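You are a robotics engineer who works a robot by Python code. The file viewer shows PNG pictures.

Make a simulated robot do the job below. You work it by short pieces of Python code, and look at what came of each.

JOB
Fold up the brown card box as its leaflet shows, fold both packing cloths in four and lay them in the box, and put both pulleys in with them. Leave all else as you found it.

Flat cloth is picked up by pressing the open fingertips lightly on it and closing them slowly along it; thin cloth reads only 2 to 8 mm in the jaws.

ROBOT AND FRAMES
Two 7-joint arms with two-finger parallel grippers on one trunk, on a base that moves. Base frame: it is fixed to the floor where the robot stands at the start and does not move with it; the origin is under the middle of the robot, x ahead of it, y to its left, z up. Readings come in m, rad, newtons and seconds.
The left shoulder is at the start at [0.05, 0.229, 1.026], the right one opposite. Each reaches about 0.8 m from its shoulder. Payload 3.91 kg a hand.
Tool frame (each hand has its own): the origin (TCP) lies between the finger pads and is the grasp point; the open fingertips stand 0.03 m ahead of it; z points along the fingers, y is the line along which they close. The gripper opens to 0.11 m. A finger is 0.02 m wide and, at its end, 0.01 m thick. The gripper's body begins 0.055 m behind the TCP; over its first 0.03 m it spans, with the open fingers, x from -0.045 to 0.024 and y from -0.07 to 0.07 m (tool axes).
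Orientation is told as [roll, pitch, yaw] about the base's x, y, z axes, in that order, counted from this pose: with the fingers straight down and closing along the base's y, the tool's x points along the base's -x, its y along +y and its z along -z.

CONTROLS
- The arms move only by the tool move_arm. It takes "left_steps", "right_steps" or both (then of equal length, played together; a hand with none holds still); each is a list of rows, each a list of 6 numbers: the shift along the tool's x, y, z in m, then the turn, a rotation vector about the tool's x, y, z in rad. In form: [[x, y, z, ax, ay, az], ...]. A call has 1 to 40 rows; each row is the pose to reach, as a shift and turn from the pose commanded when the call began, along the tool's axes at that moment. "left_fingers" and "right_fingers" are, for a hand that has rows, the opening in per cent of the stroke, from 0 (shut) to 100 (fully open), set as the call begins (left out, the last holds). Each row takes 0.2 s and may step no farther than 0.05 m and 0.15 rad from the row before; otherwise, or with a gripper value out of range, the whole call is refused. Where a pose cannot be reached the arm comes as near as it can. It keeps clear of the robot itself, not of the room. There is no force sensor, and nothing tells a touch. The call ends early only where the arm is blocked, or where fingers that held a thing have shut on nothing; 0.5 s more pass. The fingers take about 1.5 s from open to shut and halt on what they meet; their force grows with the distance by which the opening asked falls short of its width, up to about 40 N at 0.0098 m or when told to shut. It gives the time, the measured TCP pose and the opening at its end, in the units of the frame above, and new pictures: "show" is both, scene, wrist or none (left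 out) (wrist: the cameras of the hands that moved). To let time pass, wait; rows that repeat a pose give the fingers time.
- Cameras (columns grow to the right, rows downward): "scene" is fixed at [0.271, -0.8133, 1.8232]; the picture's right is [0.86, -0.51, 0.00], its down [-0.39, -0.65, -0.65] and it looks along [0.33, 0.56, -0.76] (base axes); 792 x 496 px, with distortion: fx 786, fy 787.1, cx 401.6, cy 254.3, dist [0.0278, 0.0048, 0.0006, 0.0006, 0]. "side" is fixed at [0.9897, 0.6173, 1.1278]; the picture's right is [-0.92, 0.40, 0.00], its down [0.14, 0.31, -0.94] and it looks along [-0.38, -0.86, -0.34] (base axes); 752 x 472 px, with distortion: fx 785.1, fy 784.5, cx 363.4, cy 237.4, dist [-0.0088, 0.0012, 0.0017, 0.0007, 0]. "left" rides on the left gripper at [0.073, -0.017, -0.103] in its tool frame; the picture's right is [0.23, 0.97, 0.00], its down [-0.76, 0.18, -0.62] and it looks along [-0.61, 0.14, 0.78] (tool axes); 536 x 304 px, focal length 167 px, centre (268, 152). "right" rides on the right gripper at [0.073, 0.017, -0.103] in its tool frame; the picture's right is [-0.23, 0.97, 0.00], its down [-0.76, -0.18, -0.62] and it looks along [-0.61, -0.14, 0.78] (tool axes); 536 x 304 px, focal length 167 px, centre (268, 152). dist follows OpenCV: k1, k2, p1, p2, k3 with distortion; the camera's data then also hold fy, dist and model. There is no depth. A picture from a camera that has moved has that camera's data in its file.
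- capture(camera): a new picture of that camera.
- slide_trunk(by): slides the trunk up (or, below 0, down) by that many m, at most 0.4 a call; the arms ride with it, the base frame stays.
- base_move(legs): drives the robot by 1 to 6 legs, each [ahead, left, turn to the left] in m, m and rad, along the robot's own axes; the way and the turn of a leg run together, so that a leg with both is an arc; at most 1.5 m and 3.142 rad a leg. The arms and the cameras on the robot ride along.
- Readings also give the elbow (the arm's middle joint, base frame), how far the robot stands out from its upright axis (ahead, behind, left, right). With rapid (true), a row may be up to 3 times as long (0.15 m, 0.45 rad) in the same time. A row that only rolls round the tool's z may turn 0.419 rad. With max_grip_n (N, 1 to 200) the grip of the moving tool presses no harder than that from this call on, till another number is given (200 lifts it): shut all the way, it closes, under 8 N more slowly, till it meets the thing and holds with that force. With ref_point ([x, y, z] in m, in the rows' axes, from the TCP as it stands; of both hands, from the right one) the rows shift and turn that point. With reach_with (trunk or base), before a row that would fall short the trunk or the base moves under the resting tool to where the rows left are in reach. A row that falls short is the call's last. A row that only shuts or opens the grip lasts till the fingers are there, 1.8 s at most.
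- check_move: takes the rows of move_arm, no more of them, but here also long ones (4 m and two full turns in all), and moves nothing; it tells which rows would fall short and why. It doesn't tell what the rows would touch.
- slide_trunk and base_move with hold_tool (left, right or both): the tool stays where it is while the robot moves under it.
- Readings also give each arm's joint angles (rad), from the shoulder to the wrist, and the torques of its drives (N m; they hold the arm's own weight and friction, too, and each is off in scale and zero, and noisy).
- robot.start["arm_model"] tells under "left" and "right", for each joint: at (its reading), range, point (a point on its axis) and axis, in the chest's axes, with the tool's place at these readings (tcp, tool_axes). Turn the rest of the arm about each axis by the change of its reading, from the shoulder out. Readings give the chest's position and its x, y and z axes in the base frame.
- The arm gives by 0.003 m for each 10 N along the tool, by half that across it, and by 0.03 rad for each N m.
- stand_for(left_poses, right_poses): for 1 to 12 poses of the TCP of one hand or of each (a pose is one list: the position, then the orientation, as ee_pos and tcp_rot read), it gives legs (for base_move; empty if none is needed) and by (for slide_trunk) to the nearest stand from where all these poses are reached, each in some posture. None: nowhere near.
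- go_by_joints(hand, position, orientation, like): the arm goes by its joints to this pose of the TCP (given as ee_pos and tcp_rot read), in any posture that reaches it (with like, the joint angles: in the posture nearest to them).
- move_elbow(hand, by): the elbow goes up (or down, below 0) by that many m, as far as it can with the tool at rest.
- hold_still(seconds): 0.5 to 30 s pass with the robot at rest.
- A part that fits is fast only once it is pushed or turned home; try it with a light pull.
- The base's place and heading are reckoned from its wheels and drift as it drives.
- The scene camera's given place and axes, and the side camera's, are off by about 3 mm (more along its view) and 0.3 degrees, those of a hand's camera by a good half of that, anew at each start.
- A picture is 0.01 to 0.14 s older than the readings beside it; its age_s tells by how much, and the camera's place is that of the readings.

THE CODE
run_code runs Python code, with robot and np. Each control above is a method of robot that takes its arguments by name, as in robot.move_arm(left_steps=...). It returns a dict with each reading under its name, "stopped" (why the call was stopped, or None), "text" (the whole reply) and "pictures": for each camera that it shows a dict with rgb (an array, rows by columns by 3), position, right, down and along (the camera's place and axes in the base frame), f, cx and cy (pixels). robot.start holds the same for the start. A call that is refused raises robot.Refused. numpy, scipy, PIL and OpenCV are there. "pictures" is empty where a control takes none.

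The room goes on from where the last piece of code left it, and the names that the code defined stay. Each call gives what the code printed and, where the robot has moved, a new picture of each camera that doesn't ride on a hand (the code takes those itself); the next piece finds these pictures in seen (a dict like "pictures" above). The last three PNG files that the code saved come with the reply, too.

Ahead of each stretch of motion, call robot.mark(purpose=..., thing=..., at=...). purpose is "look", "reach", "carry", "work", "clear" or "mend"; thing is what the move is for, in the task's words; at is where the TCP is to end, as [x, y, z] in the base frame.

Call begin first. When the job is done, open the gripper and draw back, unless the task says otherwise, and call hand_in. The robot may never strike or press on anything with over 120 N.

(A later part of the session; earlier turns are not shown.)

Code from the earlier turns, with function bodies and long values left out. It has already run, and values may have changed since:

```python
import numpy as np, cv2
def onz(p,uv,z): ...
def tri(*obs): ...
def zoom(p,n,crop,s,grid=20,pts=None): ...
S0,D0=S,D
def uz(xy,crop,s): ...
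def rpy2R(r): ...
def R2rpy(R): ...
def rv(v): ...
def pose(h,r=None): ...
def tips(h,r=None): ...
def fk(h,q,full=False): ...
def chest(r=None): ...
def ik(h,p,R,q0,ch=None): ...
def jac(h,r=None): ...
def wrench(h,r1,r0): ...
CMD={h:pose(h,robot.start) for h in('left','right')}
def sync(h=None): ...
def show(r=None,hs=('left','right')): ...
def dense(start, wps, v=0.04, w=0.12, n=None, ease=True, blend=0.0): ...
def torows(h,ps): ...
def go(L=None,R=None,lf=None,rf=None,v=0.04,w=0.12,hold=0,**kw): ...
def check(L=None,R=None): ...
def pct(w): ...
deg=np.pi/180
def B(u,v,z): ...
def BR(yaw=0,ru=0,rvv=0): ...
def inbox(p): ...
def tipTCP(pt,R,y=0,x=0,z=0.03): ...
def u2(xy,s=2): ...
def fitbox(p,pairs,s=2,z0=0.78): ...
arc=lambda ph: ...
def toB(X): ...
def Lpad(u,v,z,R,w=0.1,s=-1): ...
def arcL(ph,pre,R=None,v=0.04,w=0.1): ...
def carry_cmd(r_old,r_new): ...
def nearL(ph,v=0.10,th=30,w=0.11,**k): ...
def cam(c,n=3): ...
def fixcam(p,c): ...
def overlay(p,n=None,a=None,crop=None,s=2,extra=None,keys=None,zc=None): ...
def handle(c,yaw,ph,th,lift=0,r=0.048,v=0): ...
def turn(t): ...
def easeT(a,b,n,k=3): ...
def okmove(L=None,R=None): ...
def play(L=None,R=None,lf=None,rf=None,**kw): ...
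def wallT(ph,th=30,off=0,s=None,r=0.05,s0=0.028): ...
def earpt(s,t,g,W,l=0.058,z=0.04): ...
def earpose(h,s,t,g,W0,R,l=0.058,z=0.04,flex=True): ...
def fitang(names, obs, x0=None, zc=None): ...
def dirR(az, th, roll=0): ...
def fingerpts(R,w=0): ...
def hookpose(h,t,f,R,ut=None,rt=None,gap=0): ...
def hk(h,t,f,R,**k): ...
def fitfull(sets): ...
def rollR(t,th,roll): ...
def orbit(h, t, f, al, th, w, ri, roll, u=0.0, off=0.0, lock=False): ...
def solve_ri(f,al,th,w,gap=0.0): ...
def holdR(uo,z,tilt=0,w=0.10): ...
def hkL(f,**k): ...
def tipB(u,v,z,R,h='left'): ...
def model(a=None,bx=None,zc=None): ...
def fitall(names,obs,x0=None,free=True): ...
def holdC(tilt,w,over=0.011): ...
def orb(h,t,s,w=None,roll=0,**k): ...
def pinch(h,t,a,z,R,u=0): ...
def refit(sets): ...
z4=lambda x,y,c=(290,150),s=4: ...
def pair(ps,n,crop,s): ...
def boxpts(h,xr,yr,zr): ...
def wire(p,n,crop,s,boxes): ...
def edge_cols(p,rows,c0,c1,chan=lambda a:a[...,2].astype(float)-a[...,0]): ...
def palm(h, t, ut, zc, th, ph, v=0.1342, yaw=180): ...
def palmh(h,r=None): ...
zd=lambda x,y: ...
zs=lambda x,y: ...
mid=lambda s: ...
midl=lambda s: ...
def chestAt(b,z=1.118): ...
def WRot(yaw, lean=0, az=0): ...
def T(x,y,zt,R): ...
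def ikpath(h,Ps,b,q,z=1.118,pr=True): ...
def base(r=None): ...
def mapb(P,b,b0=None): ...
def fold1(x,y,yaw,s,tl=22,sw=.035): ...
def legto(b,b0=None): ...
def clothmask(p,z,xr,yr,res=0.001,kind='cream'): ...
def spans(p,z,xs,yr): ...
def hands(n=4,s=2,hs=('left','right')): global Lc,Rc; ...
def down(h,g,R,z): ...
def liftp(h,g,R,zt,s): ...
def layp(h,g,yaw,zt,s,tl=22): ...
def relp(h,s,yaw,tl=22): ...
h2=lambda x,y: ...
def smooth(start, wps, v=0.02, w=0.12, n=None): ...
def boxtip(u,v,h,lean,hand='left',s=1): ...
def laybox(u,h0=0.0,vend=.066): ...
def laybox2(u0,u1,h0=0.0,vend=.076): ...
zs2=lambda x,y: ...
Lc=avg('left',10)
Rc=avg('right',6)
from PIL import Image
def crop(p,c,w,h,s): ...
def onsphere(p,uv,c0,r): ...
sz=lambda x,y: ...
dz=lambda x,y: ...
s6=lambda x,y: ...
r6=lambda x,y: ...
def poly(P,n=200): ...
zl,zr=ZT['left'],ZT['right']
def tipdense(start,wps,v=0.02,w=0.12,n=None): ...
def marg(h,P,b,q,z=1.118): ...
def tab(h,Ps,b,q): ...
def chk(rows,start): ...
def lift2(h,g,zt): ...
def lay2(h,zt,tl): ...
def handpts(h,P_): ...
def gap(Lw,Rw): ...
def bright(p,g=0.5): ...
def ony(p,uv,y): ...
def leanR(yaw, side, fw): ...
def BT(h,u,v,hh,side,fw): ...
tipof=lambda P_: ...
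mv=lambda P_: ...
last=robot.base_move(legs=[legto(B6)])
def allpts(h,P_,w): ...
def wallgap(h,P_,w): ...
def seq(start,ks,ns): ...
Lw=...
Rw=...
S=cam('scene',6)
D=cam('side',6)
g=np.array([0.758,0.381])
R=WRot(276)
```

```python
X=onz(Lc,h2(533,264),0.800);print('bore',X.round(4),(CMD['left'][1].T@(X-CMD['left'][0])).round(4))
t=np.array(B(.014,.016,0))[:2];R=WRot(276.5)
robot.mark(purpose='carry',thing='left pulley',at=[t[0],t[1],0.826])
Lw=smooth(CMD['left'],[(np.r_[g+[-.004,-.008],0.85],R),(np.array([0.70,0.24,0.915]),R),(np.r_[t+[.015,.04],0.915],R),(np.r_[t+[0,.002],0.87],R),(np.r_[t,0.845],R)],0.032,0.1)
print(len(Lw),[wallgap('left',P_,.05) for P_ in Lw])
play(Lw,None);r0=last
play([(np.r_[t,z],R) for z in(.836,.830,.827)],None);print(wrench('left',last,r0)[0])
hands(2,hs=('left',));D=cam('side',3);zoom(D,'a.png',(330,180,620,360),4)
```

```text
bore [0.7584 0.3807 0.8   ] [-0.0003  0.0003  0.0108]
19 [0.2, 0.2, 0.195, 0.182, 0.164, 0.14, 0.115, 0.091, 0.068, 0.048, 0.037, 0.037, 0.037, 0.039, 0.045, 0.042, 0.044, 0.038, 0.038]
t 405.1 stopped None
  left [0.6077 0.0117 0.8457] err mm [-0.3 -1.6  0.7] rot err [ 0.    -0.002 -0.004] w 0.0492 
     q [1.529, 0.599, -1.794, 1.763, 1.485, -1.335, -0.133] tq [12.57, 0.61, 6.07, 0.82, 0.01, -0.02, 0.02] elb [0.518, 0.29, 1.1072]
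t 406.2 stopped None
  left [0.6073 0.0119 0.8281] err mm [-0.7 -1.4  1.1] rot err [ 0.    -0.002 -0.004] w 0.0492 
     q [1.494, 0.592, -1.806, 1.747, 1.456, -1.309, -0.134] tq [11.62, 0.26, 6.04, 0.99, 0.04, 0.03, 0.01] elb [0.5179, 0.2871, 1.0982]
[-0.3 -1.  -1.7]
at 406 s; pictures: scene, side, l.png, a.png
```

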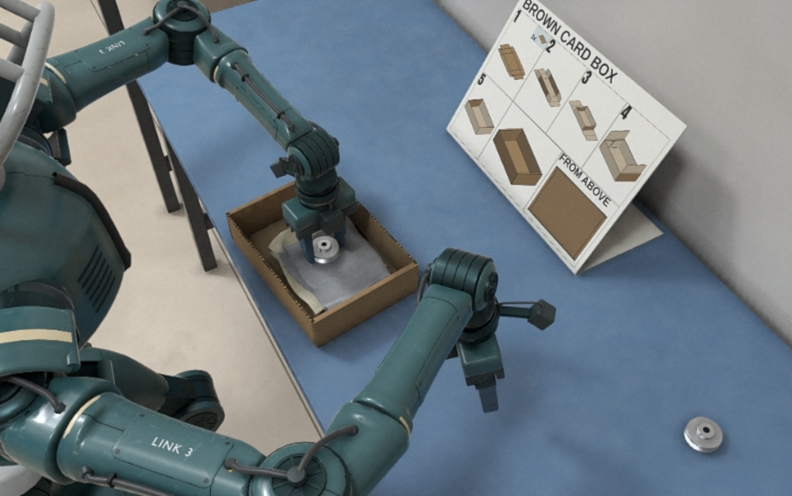

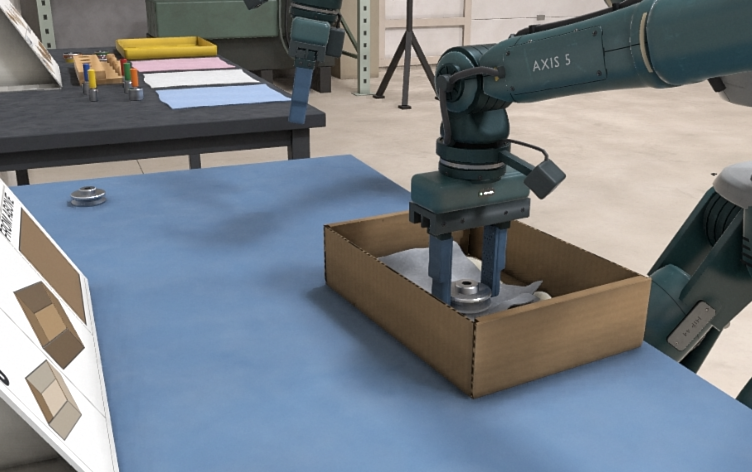

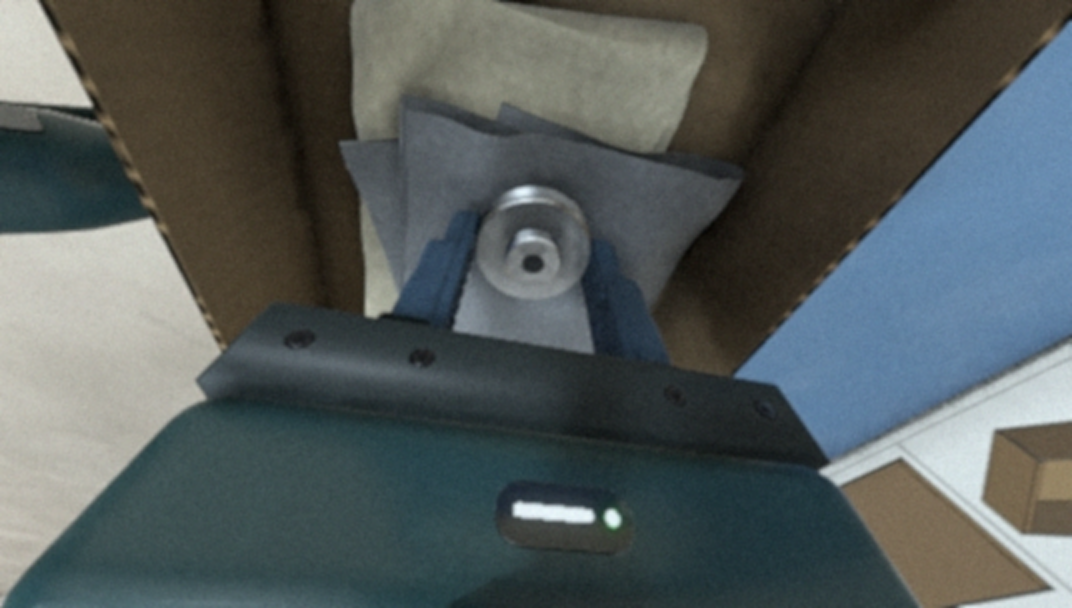

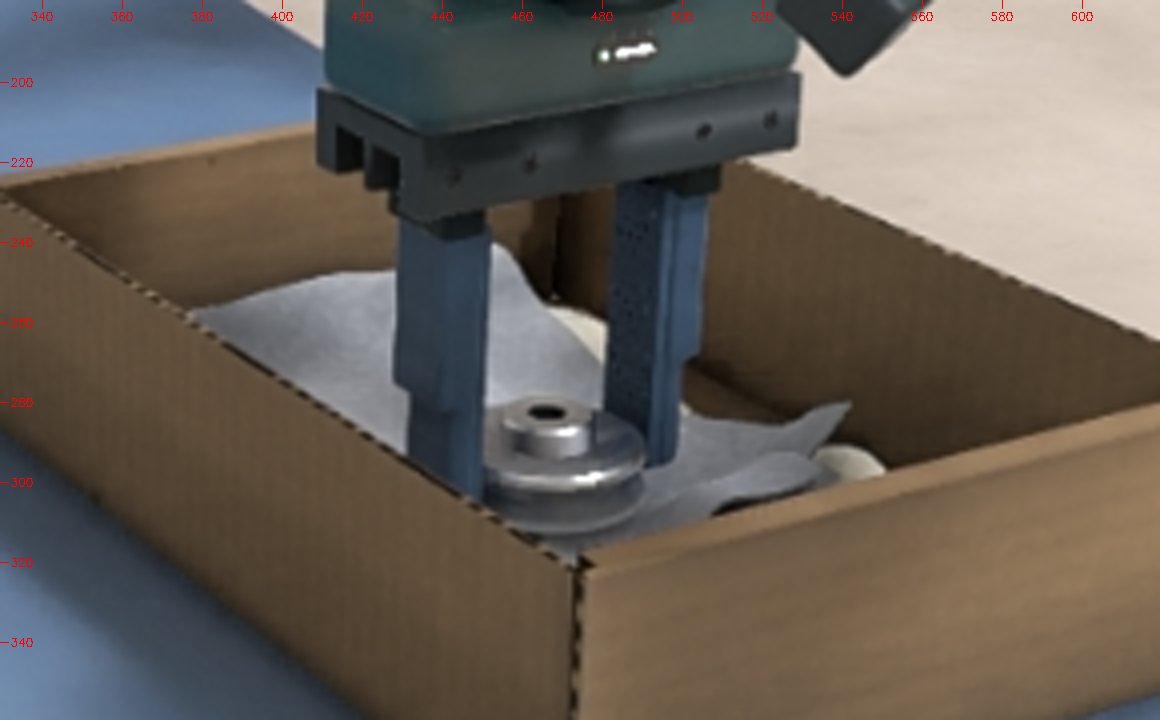

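```python
play([(np.r_[t,0.823],R)],None);print(wrench('left',last,r0)[0])
robot.mark(purpose='clear',thing='left pulley',at=[0.54,0.27,0.98])
p=np.r_[t,0.823]
Lw=[(p,R)]*2+smooth((p,R),[(p+[0,0,.03],R),(p+[-.003,.012,.095],R),(np.array([0.54,0.27,0.98]),WRot(265))],0.035,0.1,n=12)
print([wallgap('left',P_,.064) for P_ in Lw],chk(Lw,CMD['left']))
play(Lw,None,pct(0.064))
qR=np.array(last['right_joint angles']);qL=np.array(last['left_joint angles'])
for b in[(.24,-.25,0),(.24,-.25,-8),(.23,-.28,0),(.24,-.22,5),(.23,-.22,0),(.22,-.28,5)]:
    b=np.array([b[0],b[1],b[2]*deg]);print(b.round(2),[(l,tab('right',[T(.925,-.555,.787,WRot(170,l,170)),T(.87,-.545,.86,WRot(170,l,170)),BT('right',.014,-.06,.02,0,0)[0:1]+(WRot(186.5,l,186.5),),BT('right',.014,-.06,.02,0,0)[0:1]+(WRot(276.5,l,276.5),)],b,qR)[0]) for l in(10,15,20)])
```

```text
t 406.9 stopped None
  left [0.6078 0.0117 0.824 ] err mm [-0.2 -1.6  1. ] rot err [ 0.    -0.002 -0.004] w 0.0492 
     q [1.487, 0.588, -1.81, 1.74, 1.447, -1.302, -0.134] tq [12.19, 0.32, 6.02, 0.96, 0.1, -0.12, 0.01] elb [0.5181, 0.287, 1.096]
[-0.5 -0.4 -0.5]
[0.031, 0.031, 0.031, 0.036, 0.044, 0.066, 0.083, 0.084, 0.09, 0.097, 0.11, 0.13, 0.149, 0.159] (np.float64(0.03484516475337083), np.float64(0.03885132101579077))
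t 410.4 stopped None
  left [0.5404 0.2694 0.9808] err mm [ 0.4 -0.6  0.8] rot err [-0.002  0.002  0.   ] w 0.0644 
     q [1.796, 1.489, -1.637, 2.138, 1.674, -1.695, -0.855] tq [5.67, -2.07, 5.44, -0.04, 0.0, -0.13, 0.05] elb [0.3199, 0.47, 1.1319]
[ 0.24 -0.25  0.  ] [(10, '-1.00/j4 0.69/j6 0.08/j2 0.18/j2'), (15, '0.52/j4 0.77/j6 0.09/j2 0.24/j2'), (20, '0.73/j4 0.84/j3 0.09/j2 0.29/j2')]
[ 0.24 -0.25 -0.14] [(10, '-1.00/j4 -1.00/j4 -1.00/j2 0.02/j2'), (15, '-1.00/j4 -1.00/j4 -1.00/j2 0.06/j2'), (20, '0.14/j4 0.85/j6 -1.00/j2 0.11/j2')]
[ 0.23 -0.28  0.  ] [(10, '-1.00/j4 0.69/j6 -1.00/j2 0.07/j2'), (15, '0.39/j4 0.76/j6 -1.00/j2 0.12/j2'), (20, '0.65/j4 0.84/j3 0.02/j2 0.18/j2')]
[ 0.24 -0.22  0.09] [(10, '0.46/j4 0.69/j6 0.29/j2 0.39/j2'), (15, '0.70/j4 0.78/j6 0.29/j2 0.44/j2'), (20, '0.85/j3 0.85/j3 0.29/j2 0.49/j2')]
[ 0.23 -0.22  0.  ] [(10, '-1.00/j4 0.70/j6 0.19/j2 0.28/j2'), (15, '0.15/j4 0.77/j6 0.19/j2 0.33/j2'), (20, '0.56/j4 0.86/j6 0.19/j2 0.38/j2')]
[ 0.22 -0.28  0.09] [(10, '0.11/j4 0.68/j6 0.08/j2 0.18/j2'), (15, '0.55/j4 0.76/j6 0.08/j2 0.23/j2'), (20, '0.75/j4 0.84/j3 0.09/j2 0.29/j2')]
at 410 s; pictures: scene, side
```

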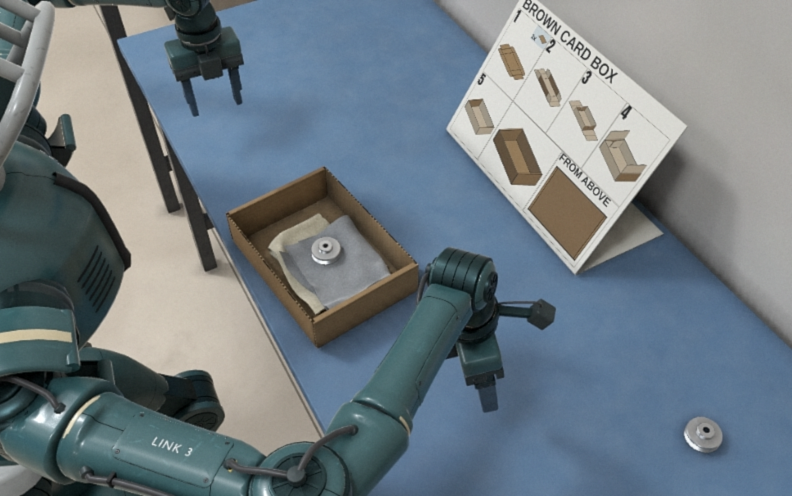

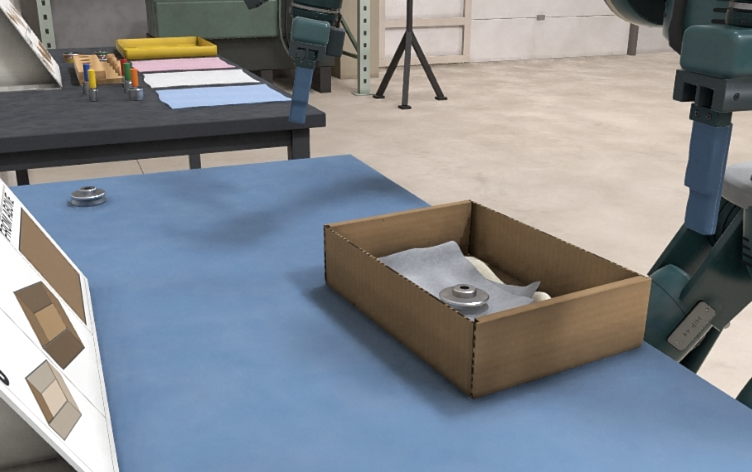

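```python
robot.mark(purpose='reach',thing='right pulley',at=[0.92,-0.56,0.815])
last=robot.base_move(legs=[legto(np.array([.232,-.22,5*deg]))]);sync();print(last['stopped'],base(),CMD['right'][0],CMD['left'][0])
Rg=WRot(172,14,172)
Rw=dense(CMD['right'],[T(0.905,-0.558,0.858,Rg)],0.03,0.1)
print(len(Rw));play(None,Rw)
hands(4,hs=('right',));zoom(Rc,'a.png',(200,20,330,150),7)
```

```text
None [ 0.2324 -0.2208  0.094 ] [ 0.8011 -0.4255  0.9499] [0.5406 0.1792 0.9807]
7
t 414.5 stopped None
  right [ 0.898  -0.5579  0.8864] err mm [ 0.2 -0.9 -0.7] rot err [-0.    -0.001 -0.002] w 0.0803 
     q [1.52, 0.749, -1.67, 0.951, -1.632, 1.222, 0.463] tq [17.17, 0.39, 3.16, 0.04, -0.16, -0.47, -0.01] elb [0.5619, -0.618, 1.1089]
at 414 s; pictures: scene, side, r.png, a.png
```

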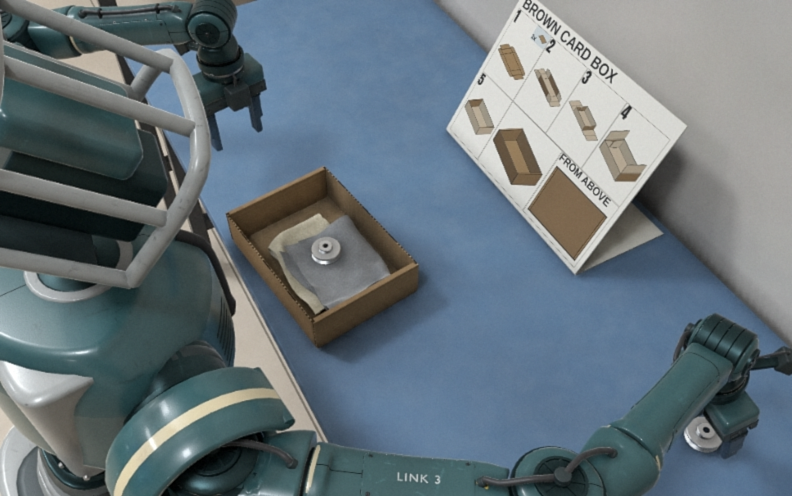

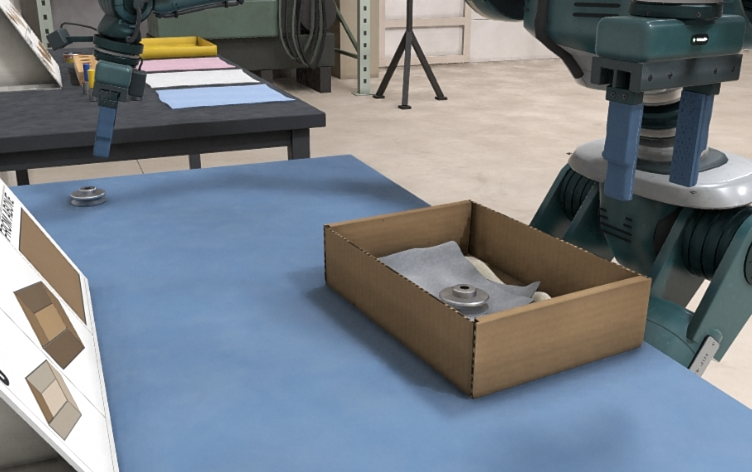

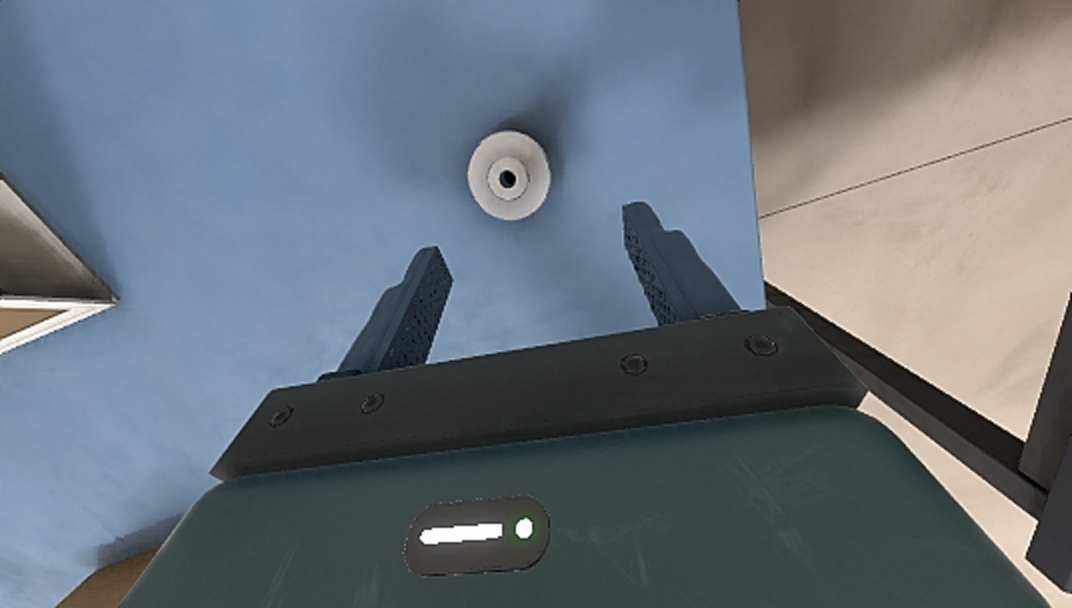

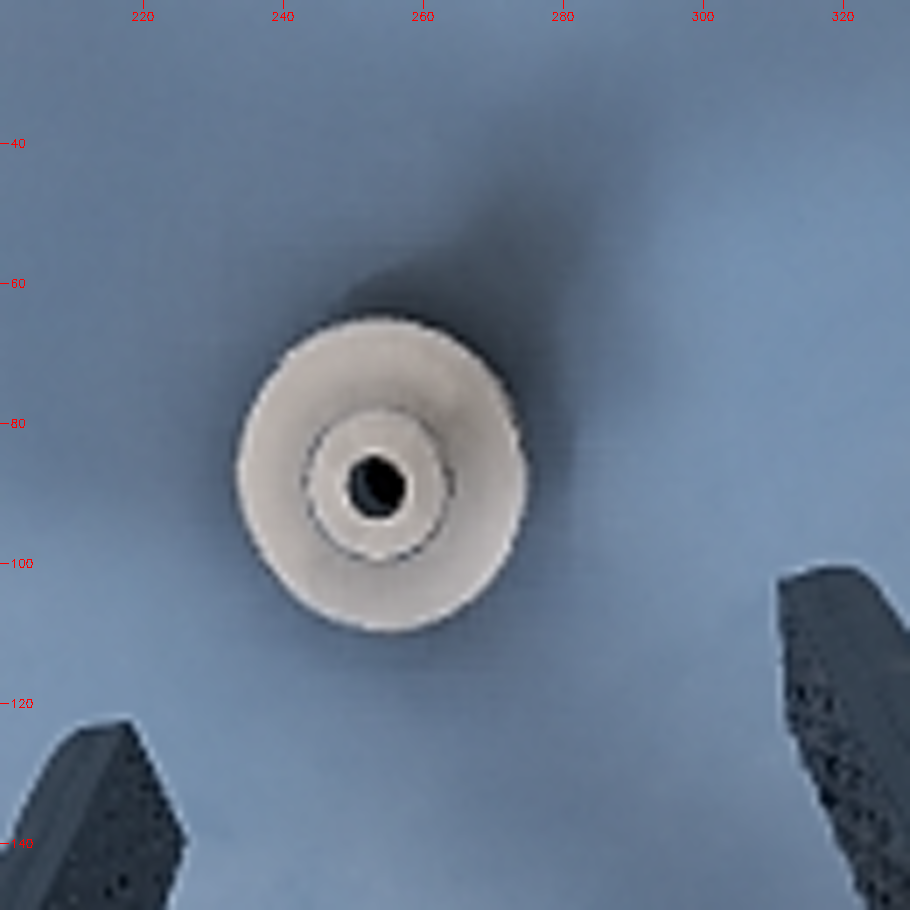

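```python
g=onz(Rc,(253,88.8),0.802)[:2];print(g,np.linalg.norm(onz(Rc,(233.2,86),.794)-onz(Rc,(274.5,88),.794)))
ax=Rg[:,2];Pg=T(g[0]+.001,g[1],zr+.0048,Rg)
robot.mark(purpose='reach',thing='right pulley',at=[float(x) for x in Pg[0]])
play(None,smooth(CMD['right'],[(Pg[0]-ax*.035,Rg),Pg],0.02,0.1,n=6),None,pct(0.068))
play(None,[CMD['right']]*2,None,0,max_grip_n=20)
hands(2,hs=('right',))
```

```text
[ 0.93642513 -0.55170119] 0.04916627787498234
t 416.1 stopped None
  right [ 0.9301 -0.5501  0.8133] err mm [-0.1  0.6 -0.6] rot err [ 0.002 -0.001 -0.001] w 0.0684 
     q [1.368, 0.496, -1.63, 0.489, -1.576, 1.103, 0.246] tq [18.03, 1.17, 1.6, -0.53, -0.12, -0.47, 0.01] elb [0.5921, -0.5491, 1.0651]
t 418.1 stopped None
  right [ 0.9307 -0.5517  0.8133] err mm [ 0.5 -1.  -0.6] rot err [ 0.002 -0.001 -0.001] w 0.0485 
     q [1.368, 0.49, -1.628, 0.476, -1.573, 1.103, 0.237] tq [17.9, 0.15, 1.53, -0.29, -0.09, -0.42, 0.01] elb [0.592, -0.548, 1.0651]
at 418 s; pictures: scene, side, r.png
```

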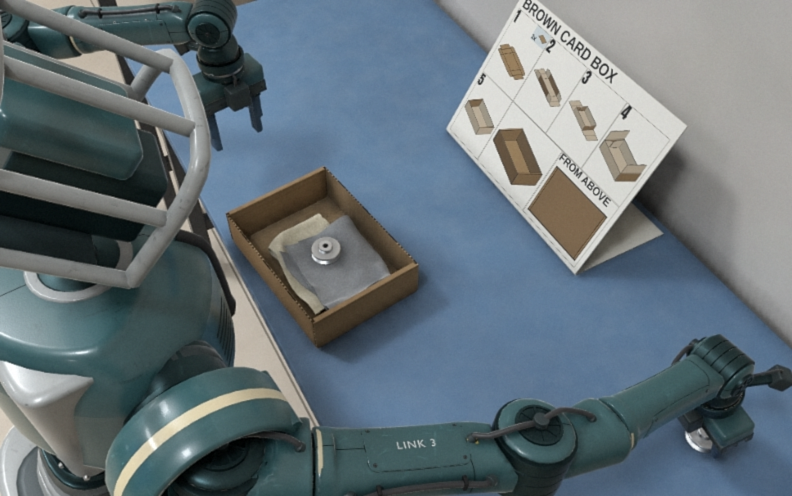

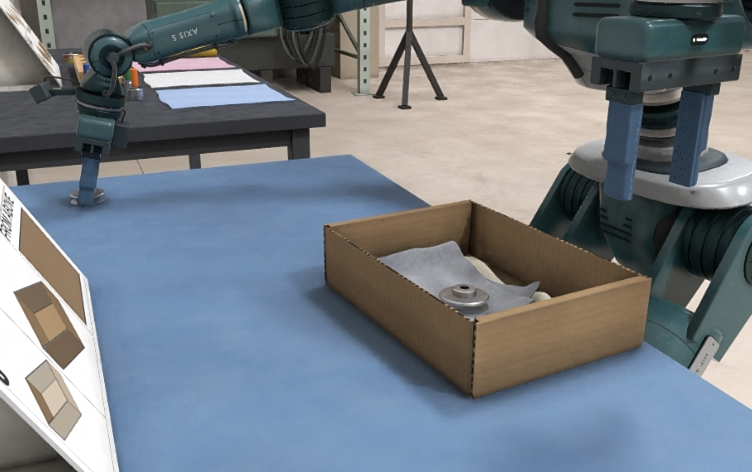

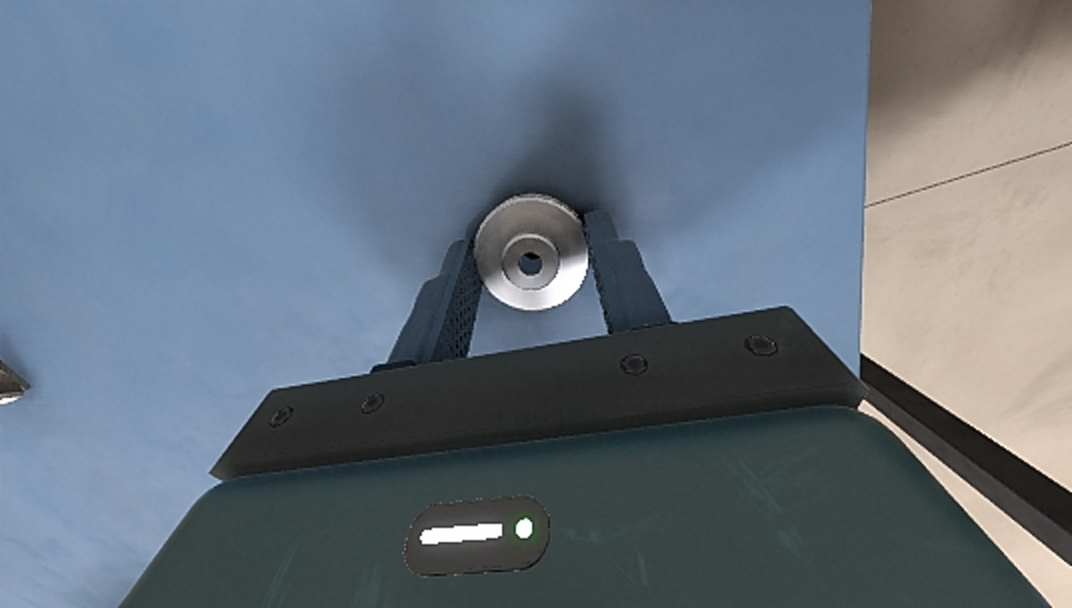

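```python
t=np.array(B(.014,-.058,0))[:2];Rb_=WRot(262,14,262)
robot.mark(purpose='carry',thing='right pulley',at=[t[0],t[1]-.007,0.828])
Rw=smooth(CMD['right'],[T(g[0]-.008,g[1]+.004,zr+.045,WRot(174,14,174)),T(0.80,-0.36,zr+.115,WRot(208,14,208)),T(t[0]+.02,t[1]-.04,zr+.115,WRot(256,14,256)),T(t[0],t[1],zr+.085,Rb_)],0.035,0.12)
print(len(Rw),min(wallgap('right',P_,.05) for P_ in Rw),min(gap([CMD['left']]*len(Rw),Rw)))
play(None,Rw)
hands(4,hs=('right',));S=cam('scene',2)
```

```text
22 0.043 0.141
t 422.9 stopped None
  right [ 0.6161 -0.0675  0.8943] err mm [ 0.7 -0.1  0.2] rot err [ 0.001 -0.002 -0.002] w 0.0485 
     q [1.55, 0.051, -1.681, 1.609, -1.656, 1.22, 0.237] tq [13.96, -0.62, 4.49, 0.03, -0.1, -0.52, -0.04] elb [0.614, -0.4122, 1.1121]
at 423 s; pictures: scene, side, r.png
```

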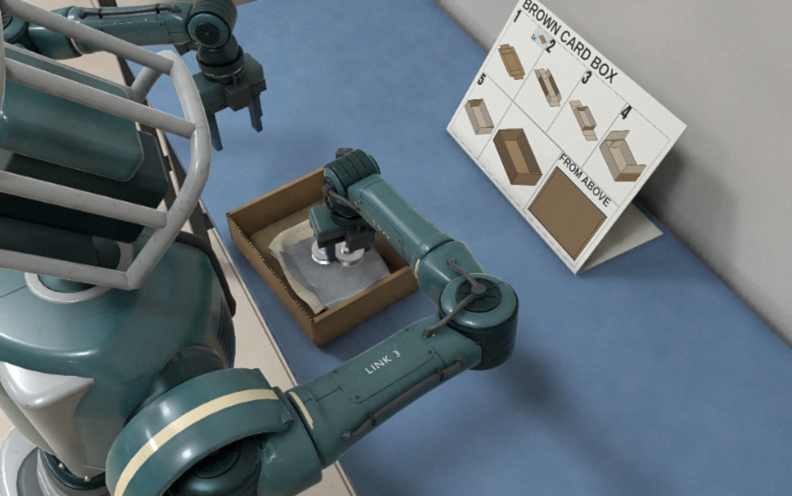

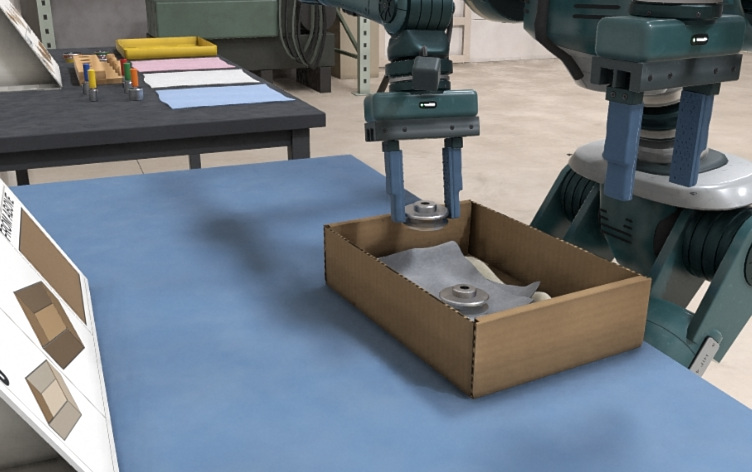

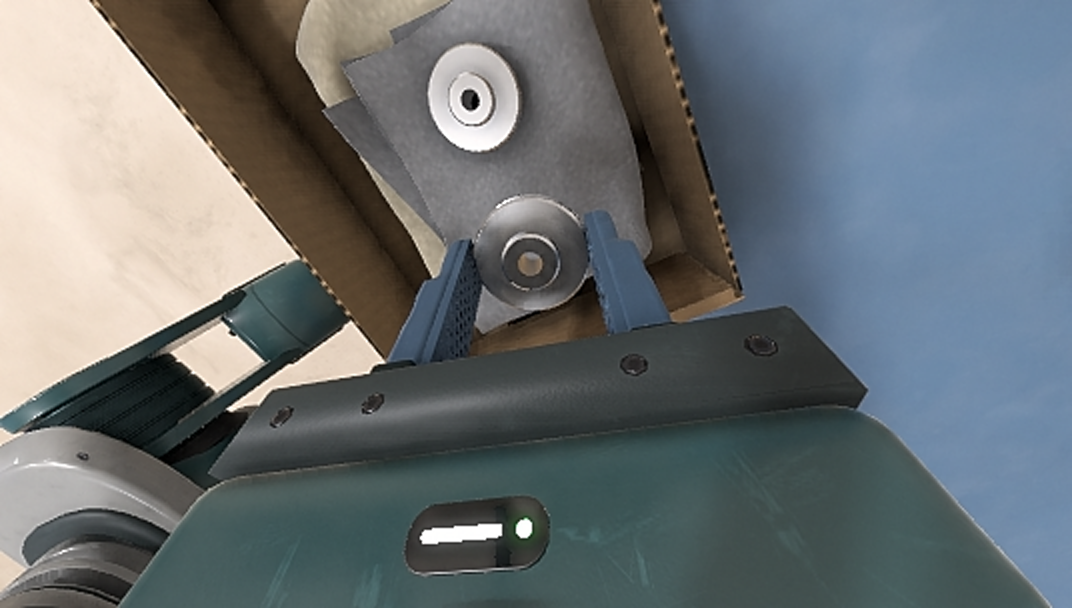

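```python
p1=onz(Rc,h2(471,100),zr+.031);print('first pulley',np.round(toB(p1),4))
for uv in[(743,296),(120,30),(660,5)]: print(np.round(toB(onz(Rc,h2(*uv),zr+.07)),4))
u1,v1=toB(p1)[:2]
t=np.array(B(u1,v1-.069,0))[:2];print('target',np.round(toB(np.r_[t,0]),4))
r0=last
Rw=dense(CMD['right'],[T(t[0],t[1],zr+.045,Rb_),T(t[0],t[1],zr+.0165,Rb_)],0.014,0.1,n=7)
print([wallgap('right',P_,.064) for P_ in Rw])
assert abs(toB(np.r_[t,0])[0]-.014)<.02 and abs(toB(np.r_[t,0])[1]+.055)<.02
play(None,Rw);print(wrench('right',last,r0)[0])
D=cam('side',3);zoom(D,'a.png',(330,180,620,360),4)
```

```text
first pulley [0.013  0.0158 0.811 ]
[ 0.0972 -0.1311  0.85  ]
[-0.0973  0.0966  0.85  ]
[9.82e-02 1.00e-04 8.50e-01]
target [ 0.013  -0.0532  0.    ]
[0.038, 0.036, 0.037, 0.033, 0.032, 0.025, 0.02]
t 424.6 stopped None
  right [ 0.6145 -0.063   0.8262] err mm [ 0.6 -0.3  0.6] rot err [ 0.004 -0.001 -0.004] w 0.0485 
     q [1.433, 0.017, -1.773, 1.541, -1.763, 1.122, 0.234] tq [13.74, -1.06, 3.83, 1.2, -0.1, -0.41, -0.02] elb [0.609, -0.403, 1.075]
[-2.4 -1.9  0.7]
at 425 s; pictures: scene, side, a.png
```

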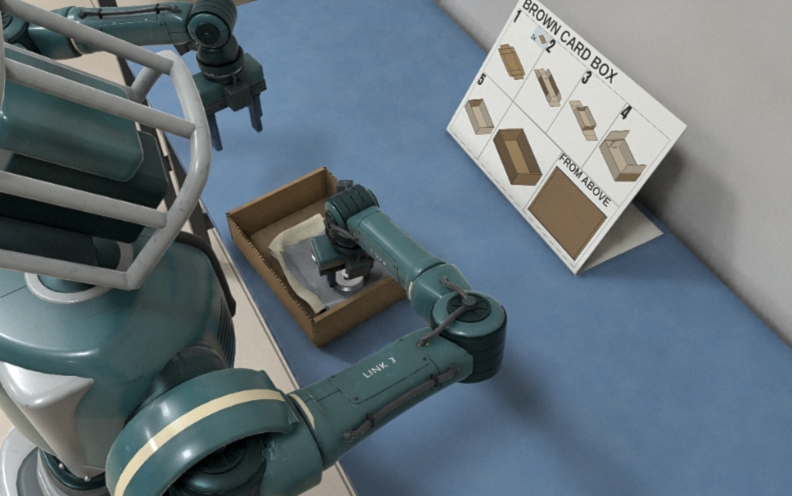

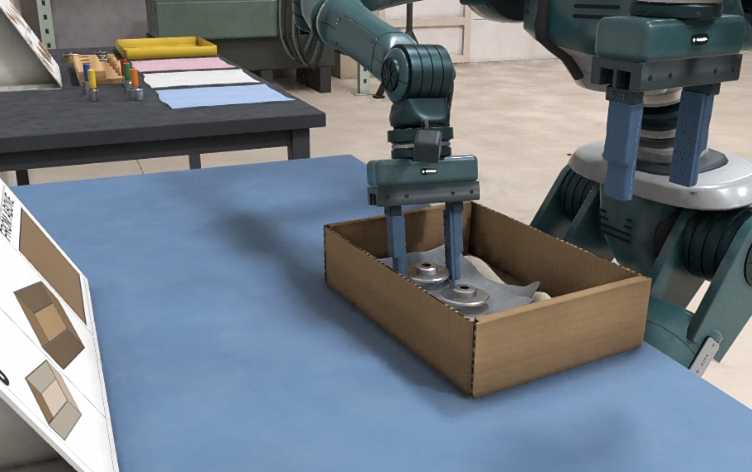

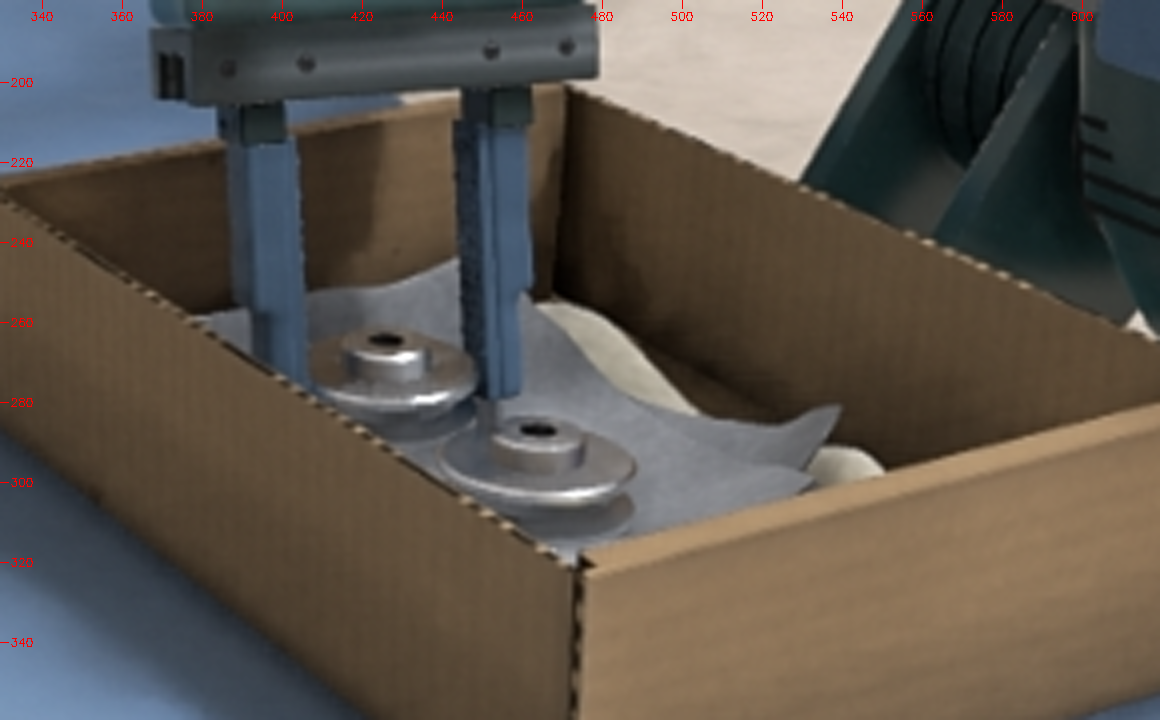

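```python
p,R=CMD['right']
robot.mark(purpose='clear',thing='right pulley',at=[0.62,-0.42,1.0])
Rw=[(p,R)]*2+smooth((p,R),[(p+[0,-.003,.03],R),(p+[0,-.015,.10],R),(np.array([0.62,-0.42,1.0]),WRot(215,5,215))],0.035,0.1,n=14)
print([wallgap('right',P_,.064) for P_ in Rw],chk(Rw,CMD['right']))
play(None,Rw,None,pct(0.064),max_grip_n=200)
S=cam('scene',8);D=cam('side',8);hands(4)
zoom(S,'a.png',(215,155,430,355),5,grid=0);zoom(D,'b.png',(310,185,665,410),4,grid=0)
Image.fromarray(np.hstack([S0['rgb'],S['rgb']])).save('c.png')
```

```text
[0.02, 0.02, 0.032, 0.037, 0.05, 0.062, 0.071, 0.087, 0.099, 0.115, 0.136, 0.163, 0.193, 0.225, 0.251, 0.264] (np.float64(0.03964309189226451), np.float64(0.11326891678288442))
t 428.5 stopped None
  right [ 0.6204 -0.4208  1.    ] err mm [ 0.4 -0.8  0. ] rot err [ 0.006 -0.     0.004] w 0.0644 
     q [1.803, 1.124, -1.588, 2.211, -1.419, 1.585, 0.571] tq [10.01, -1.78, 3.52, -1.29, -0.1, 0.01, -0.03] elb [0.4768, -0.701, 1.157]
at 429 s; pictures: scene, side, a.png, b.png, c.png
```

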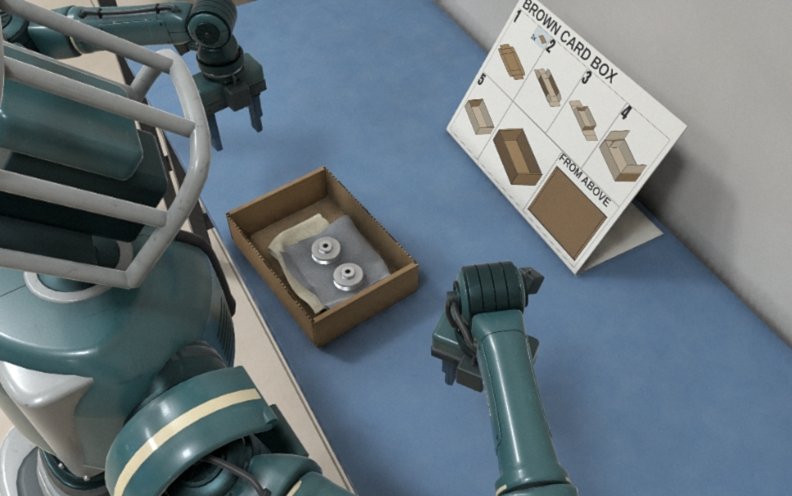

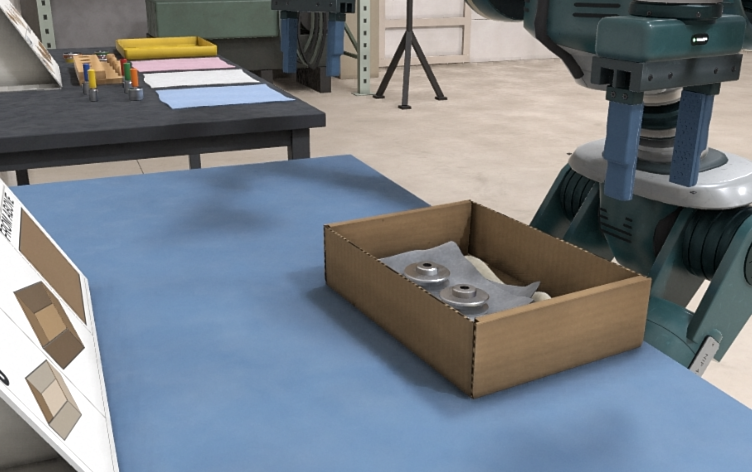

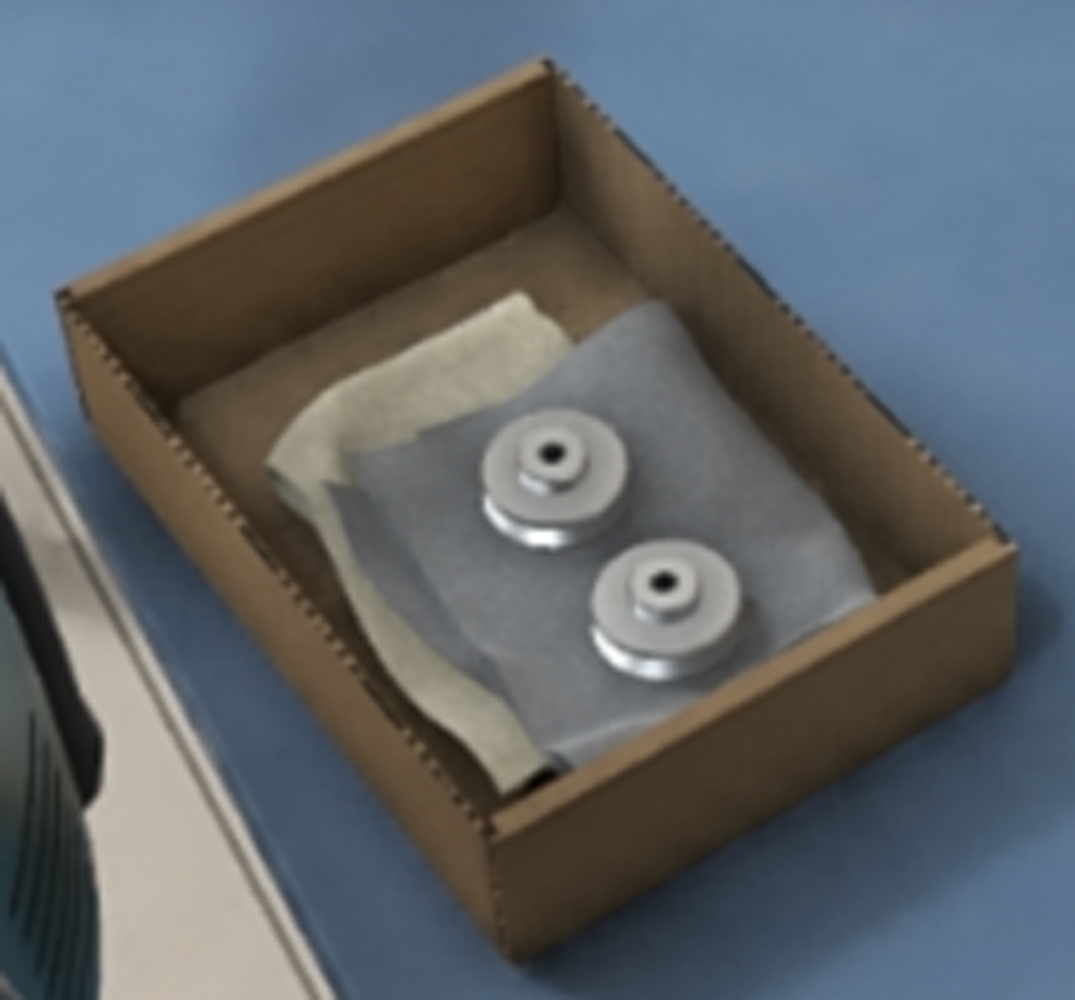

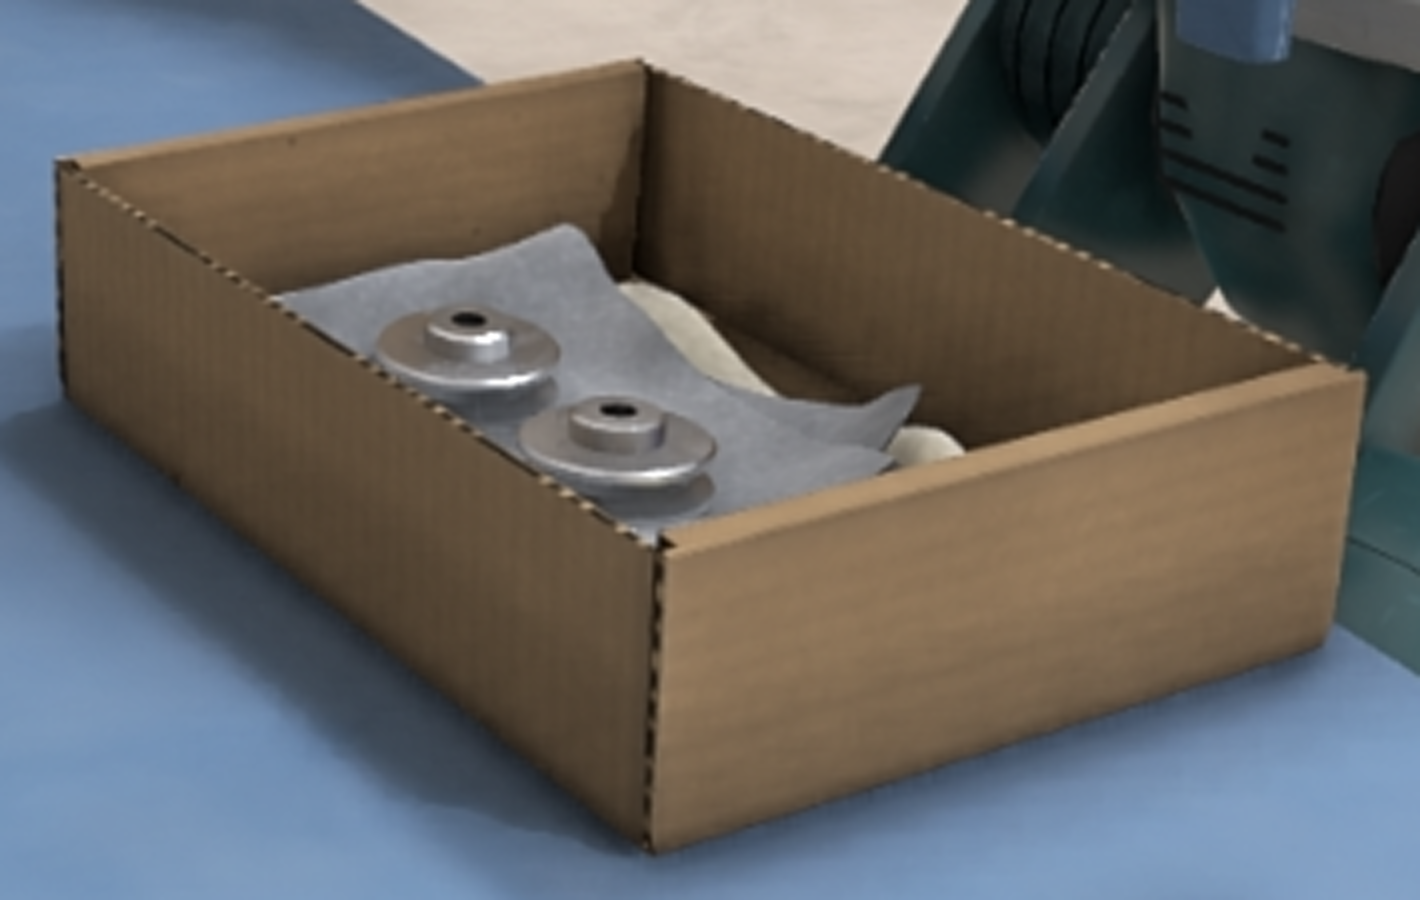

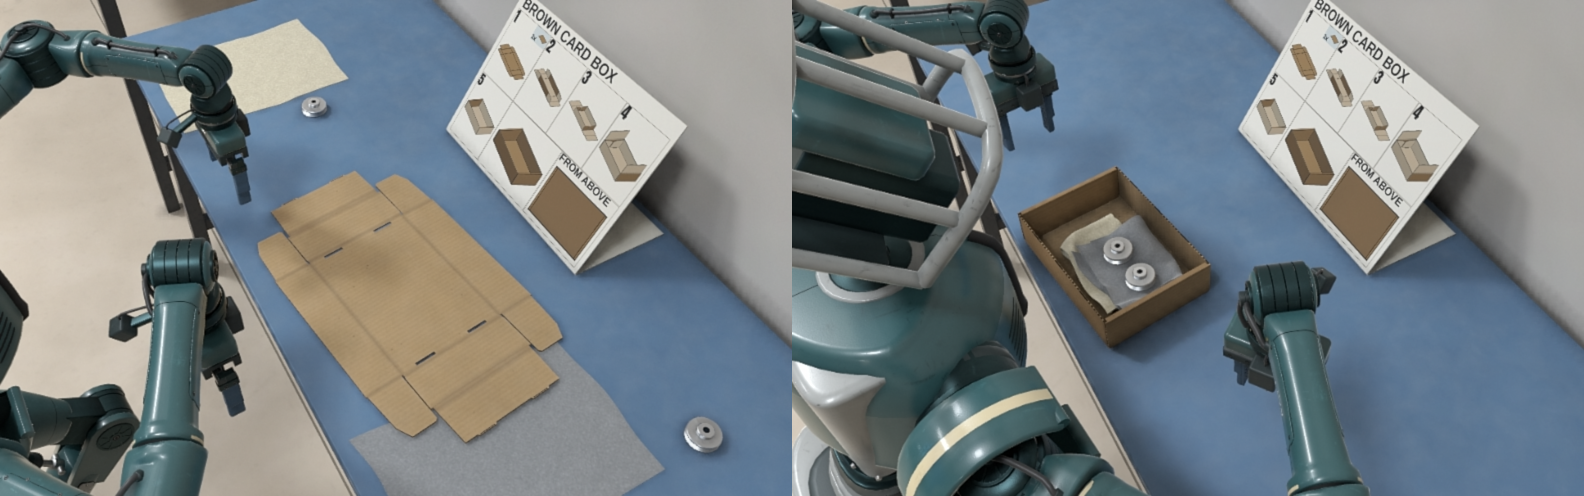

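Request:
hand_in()

```text
Handed in.
```

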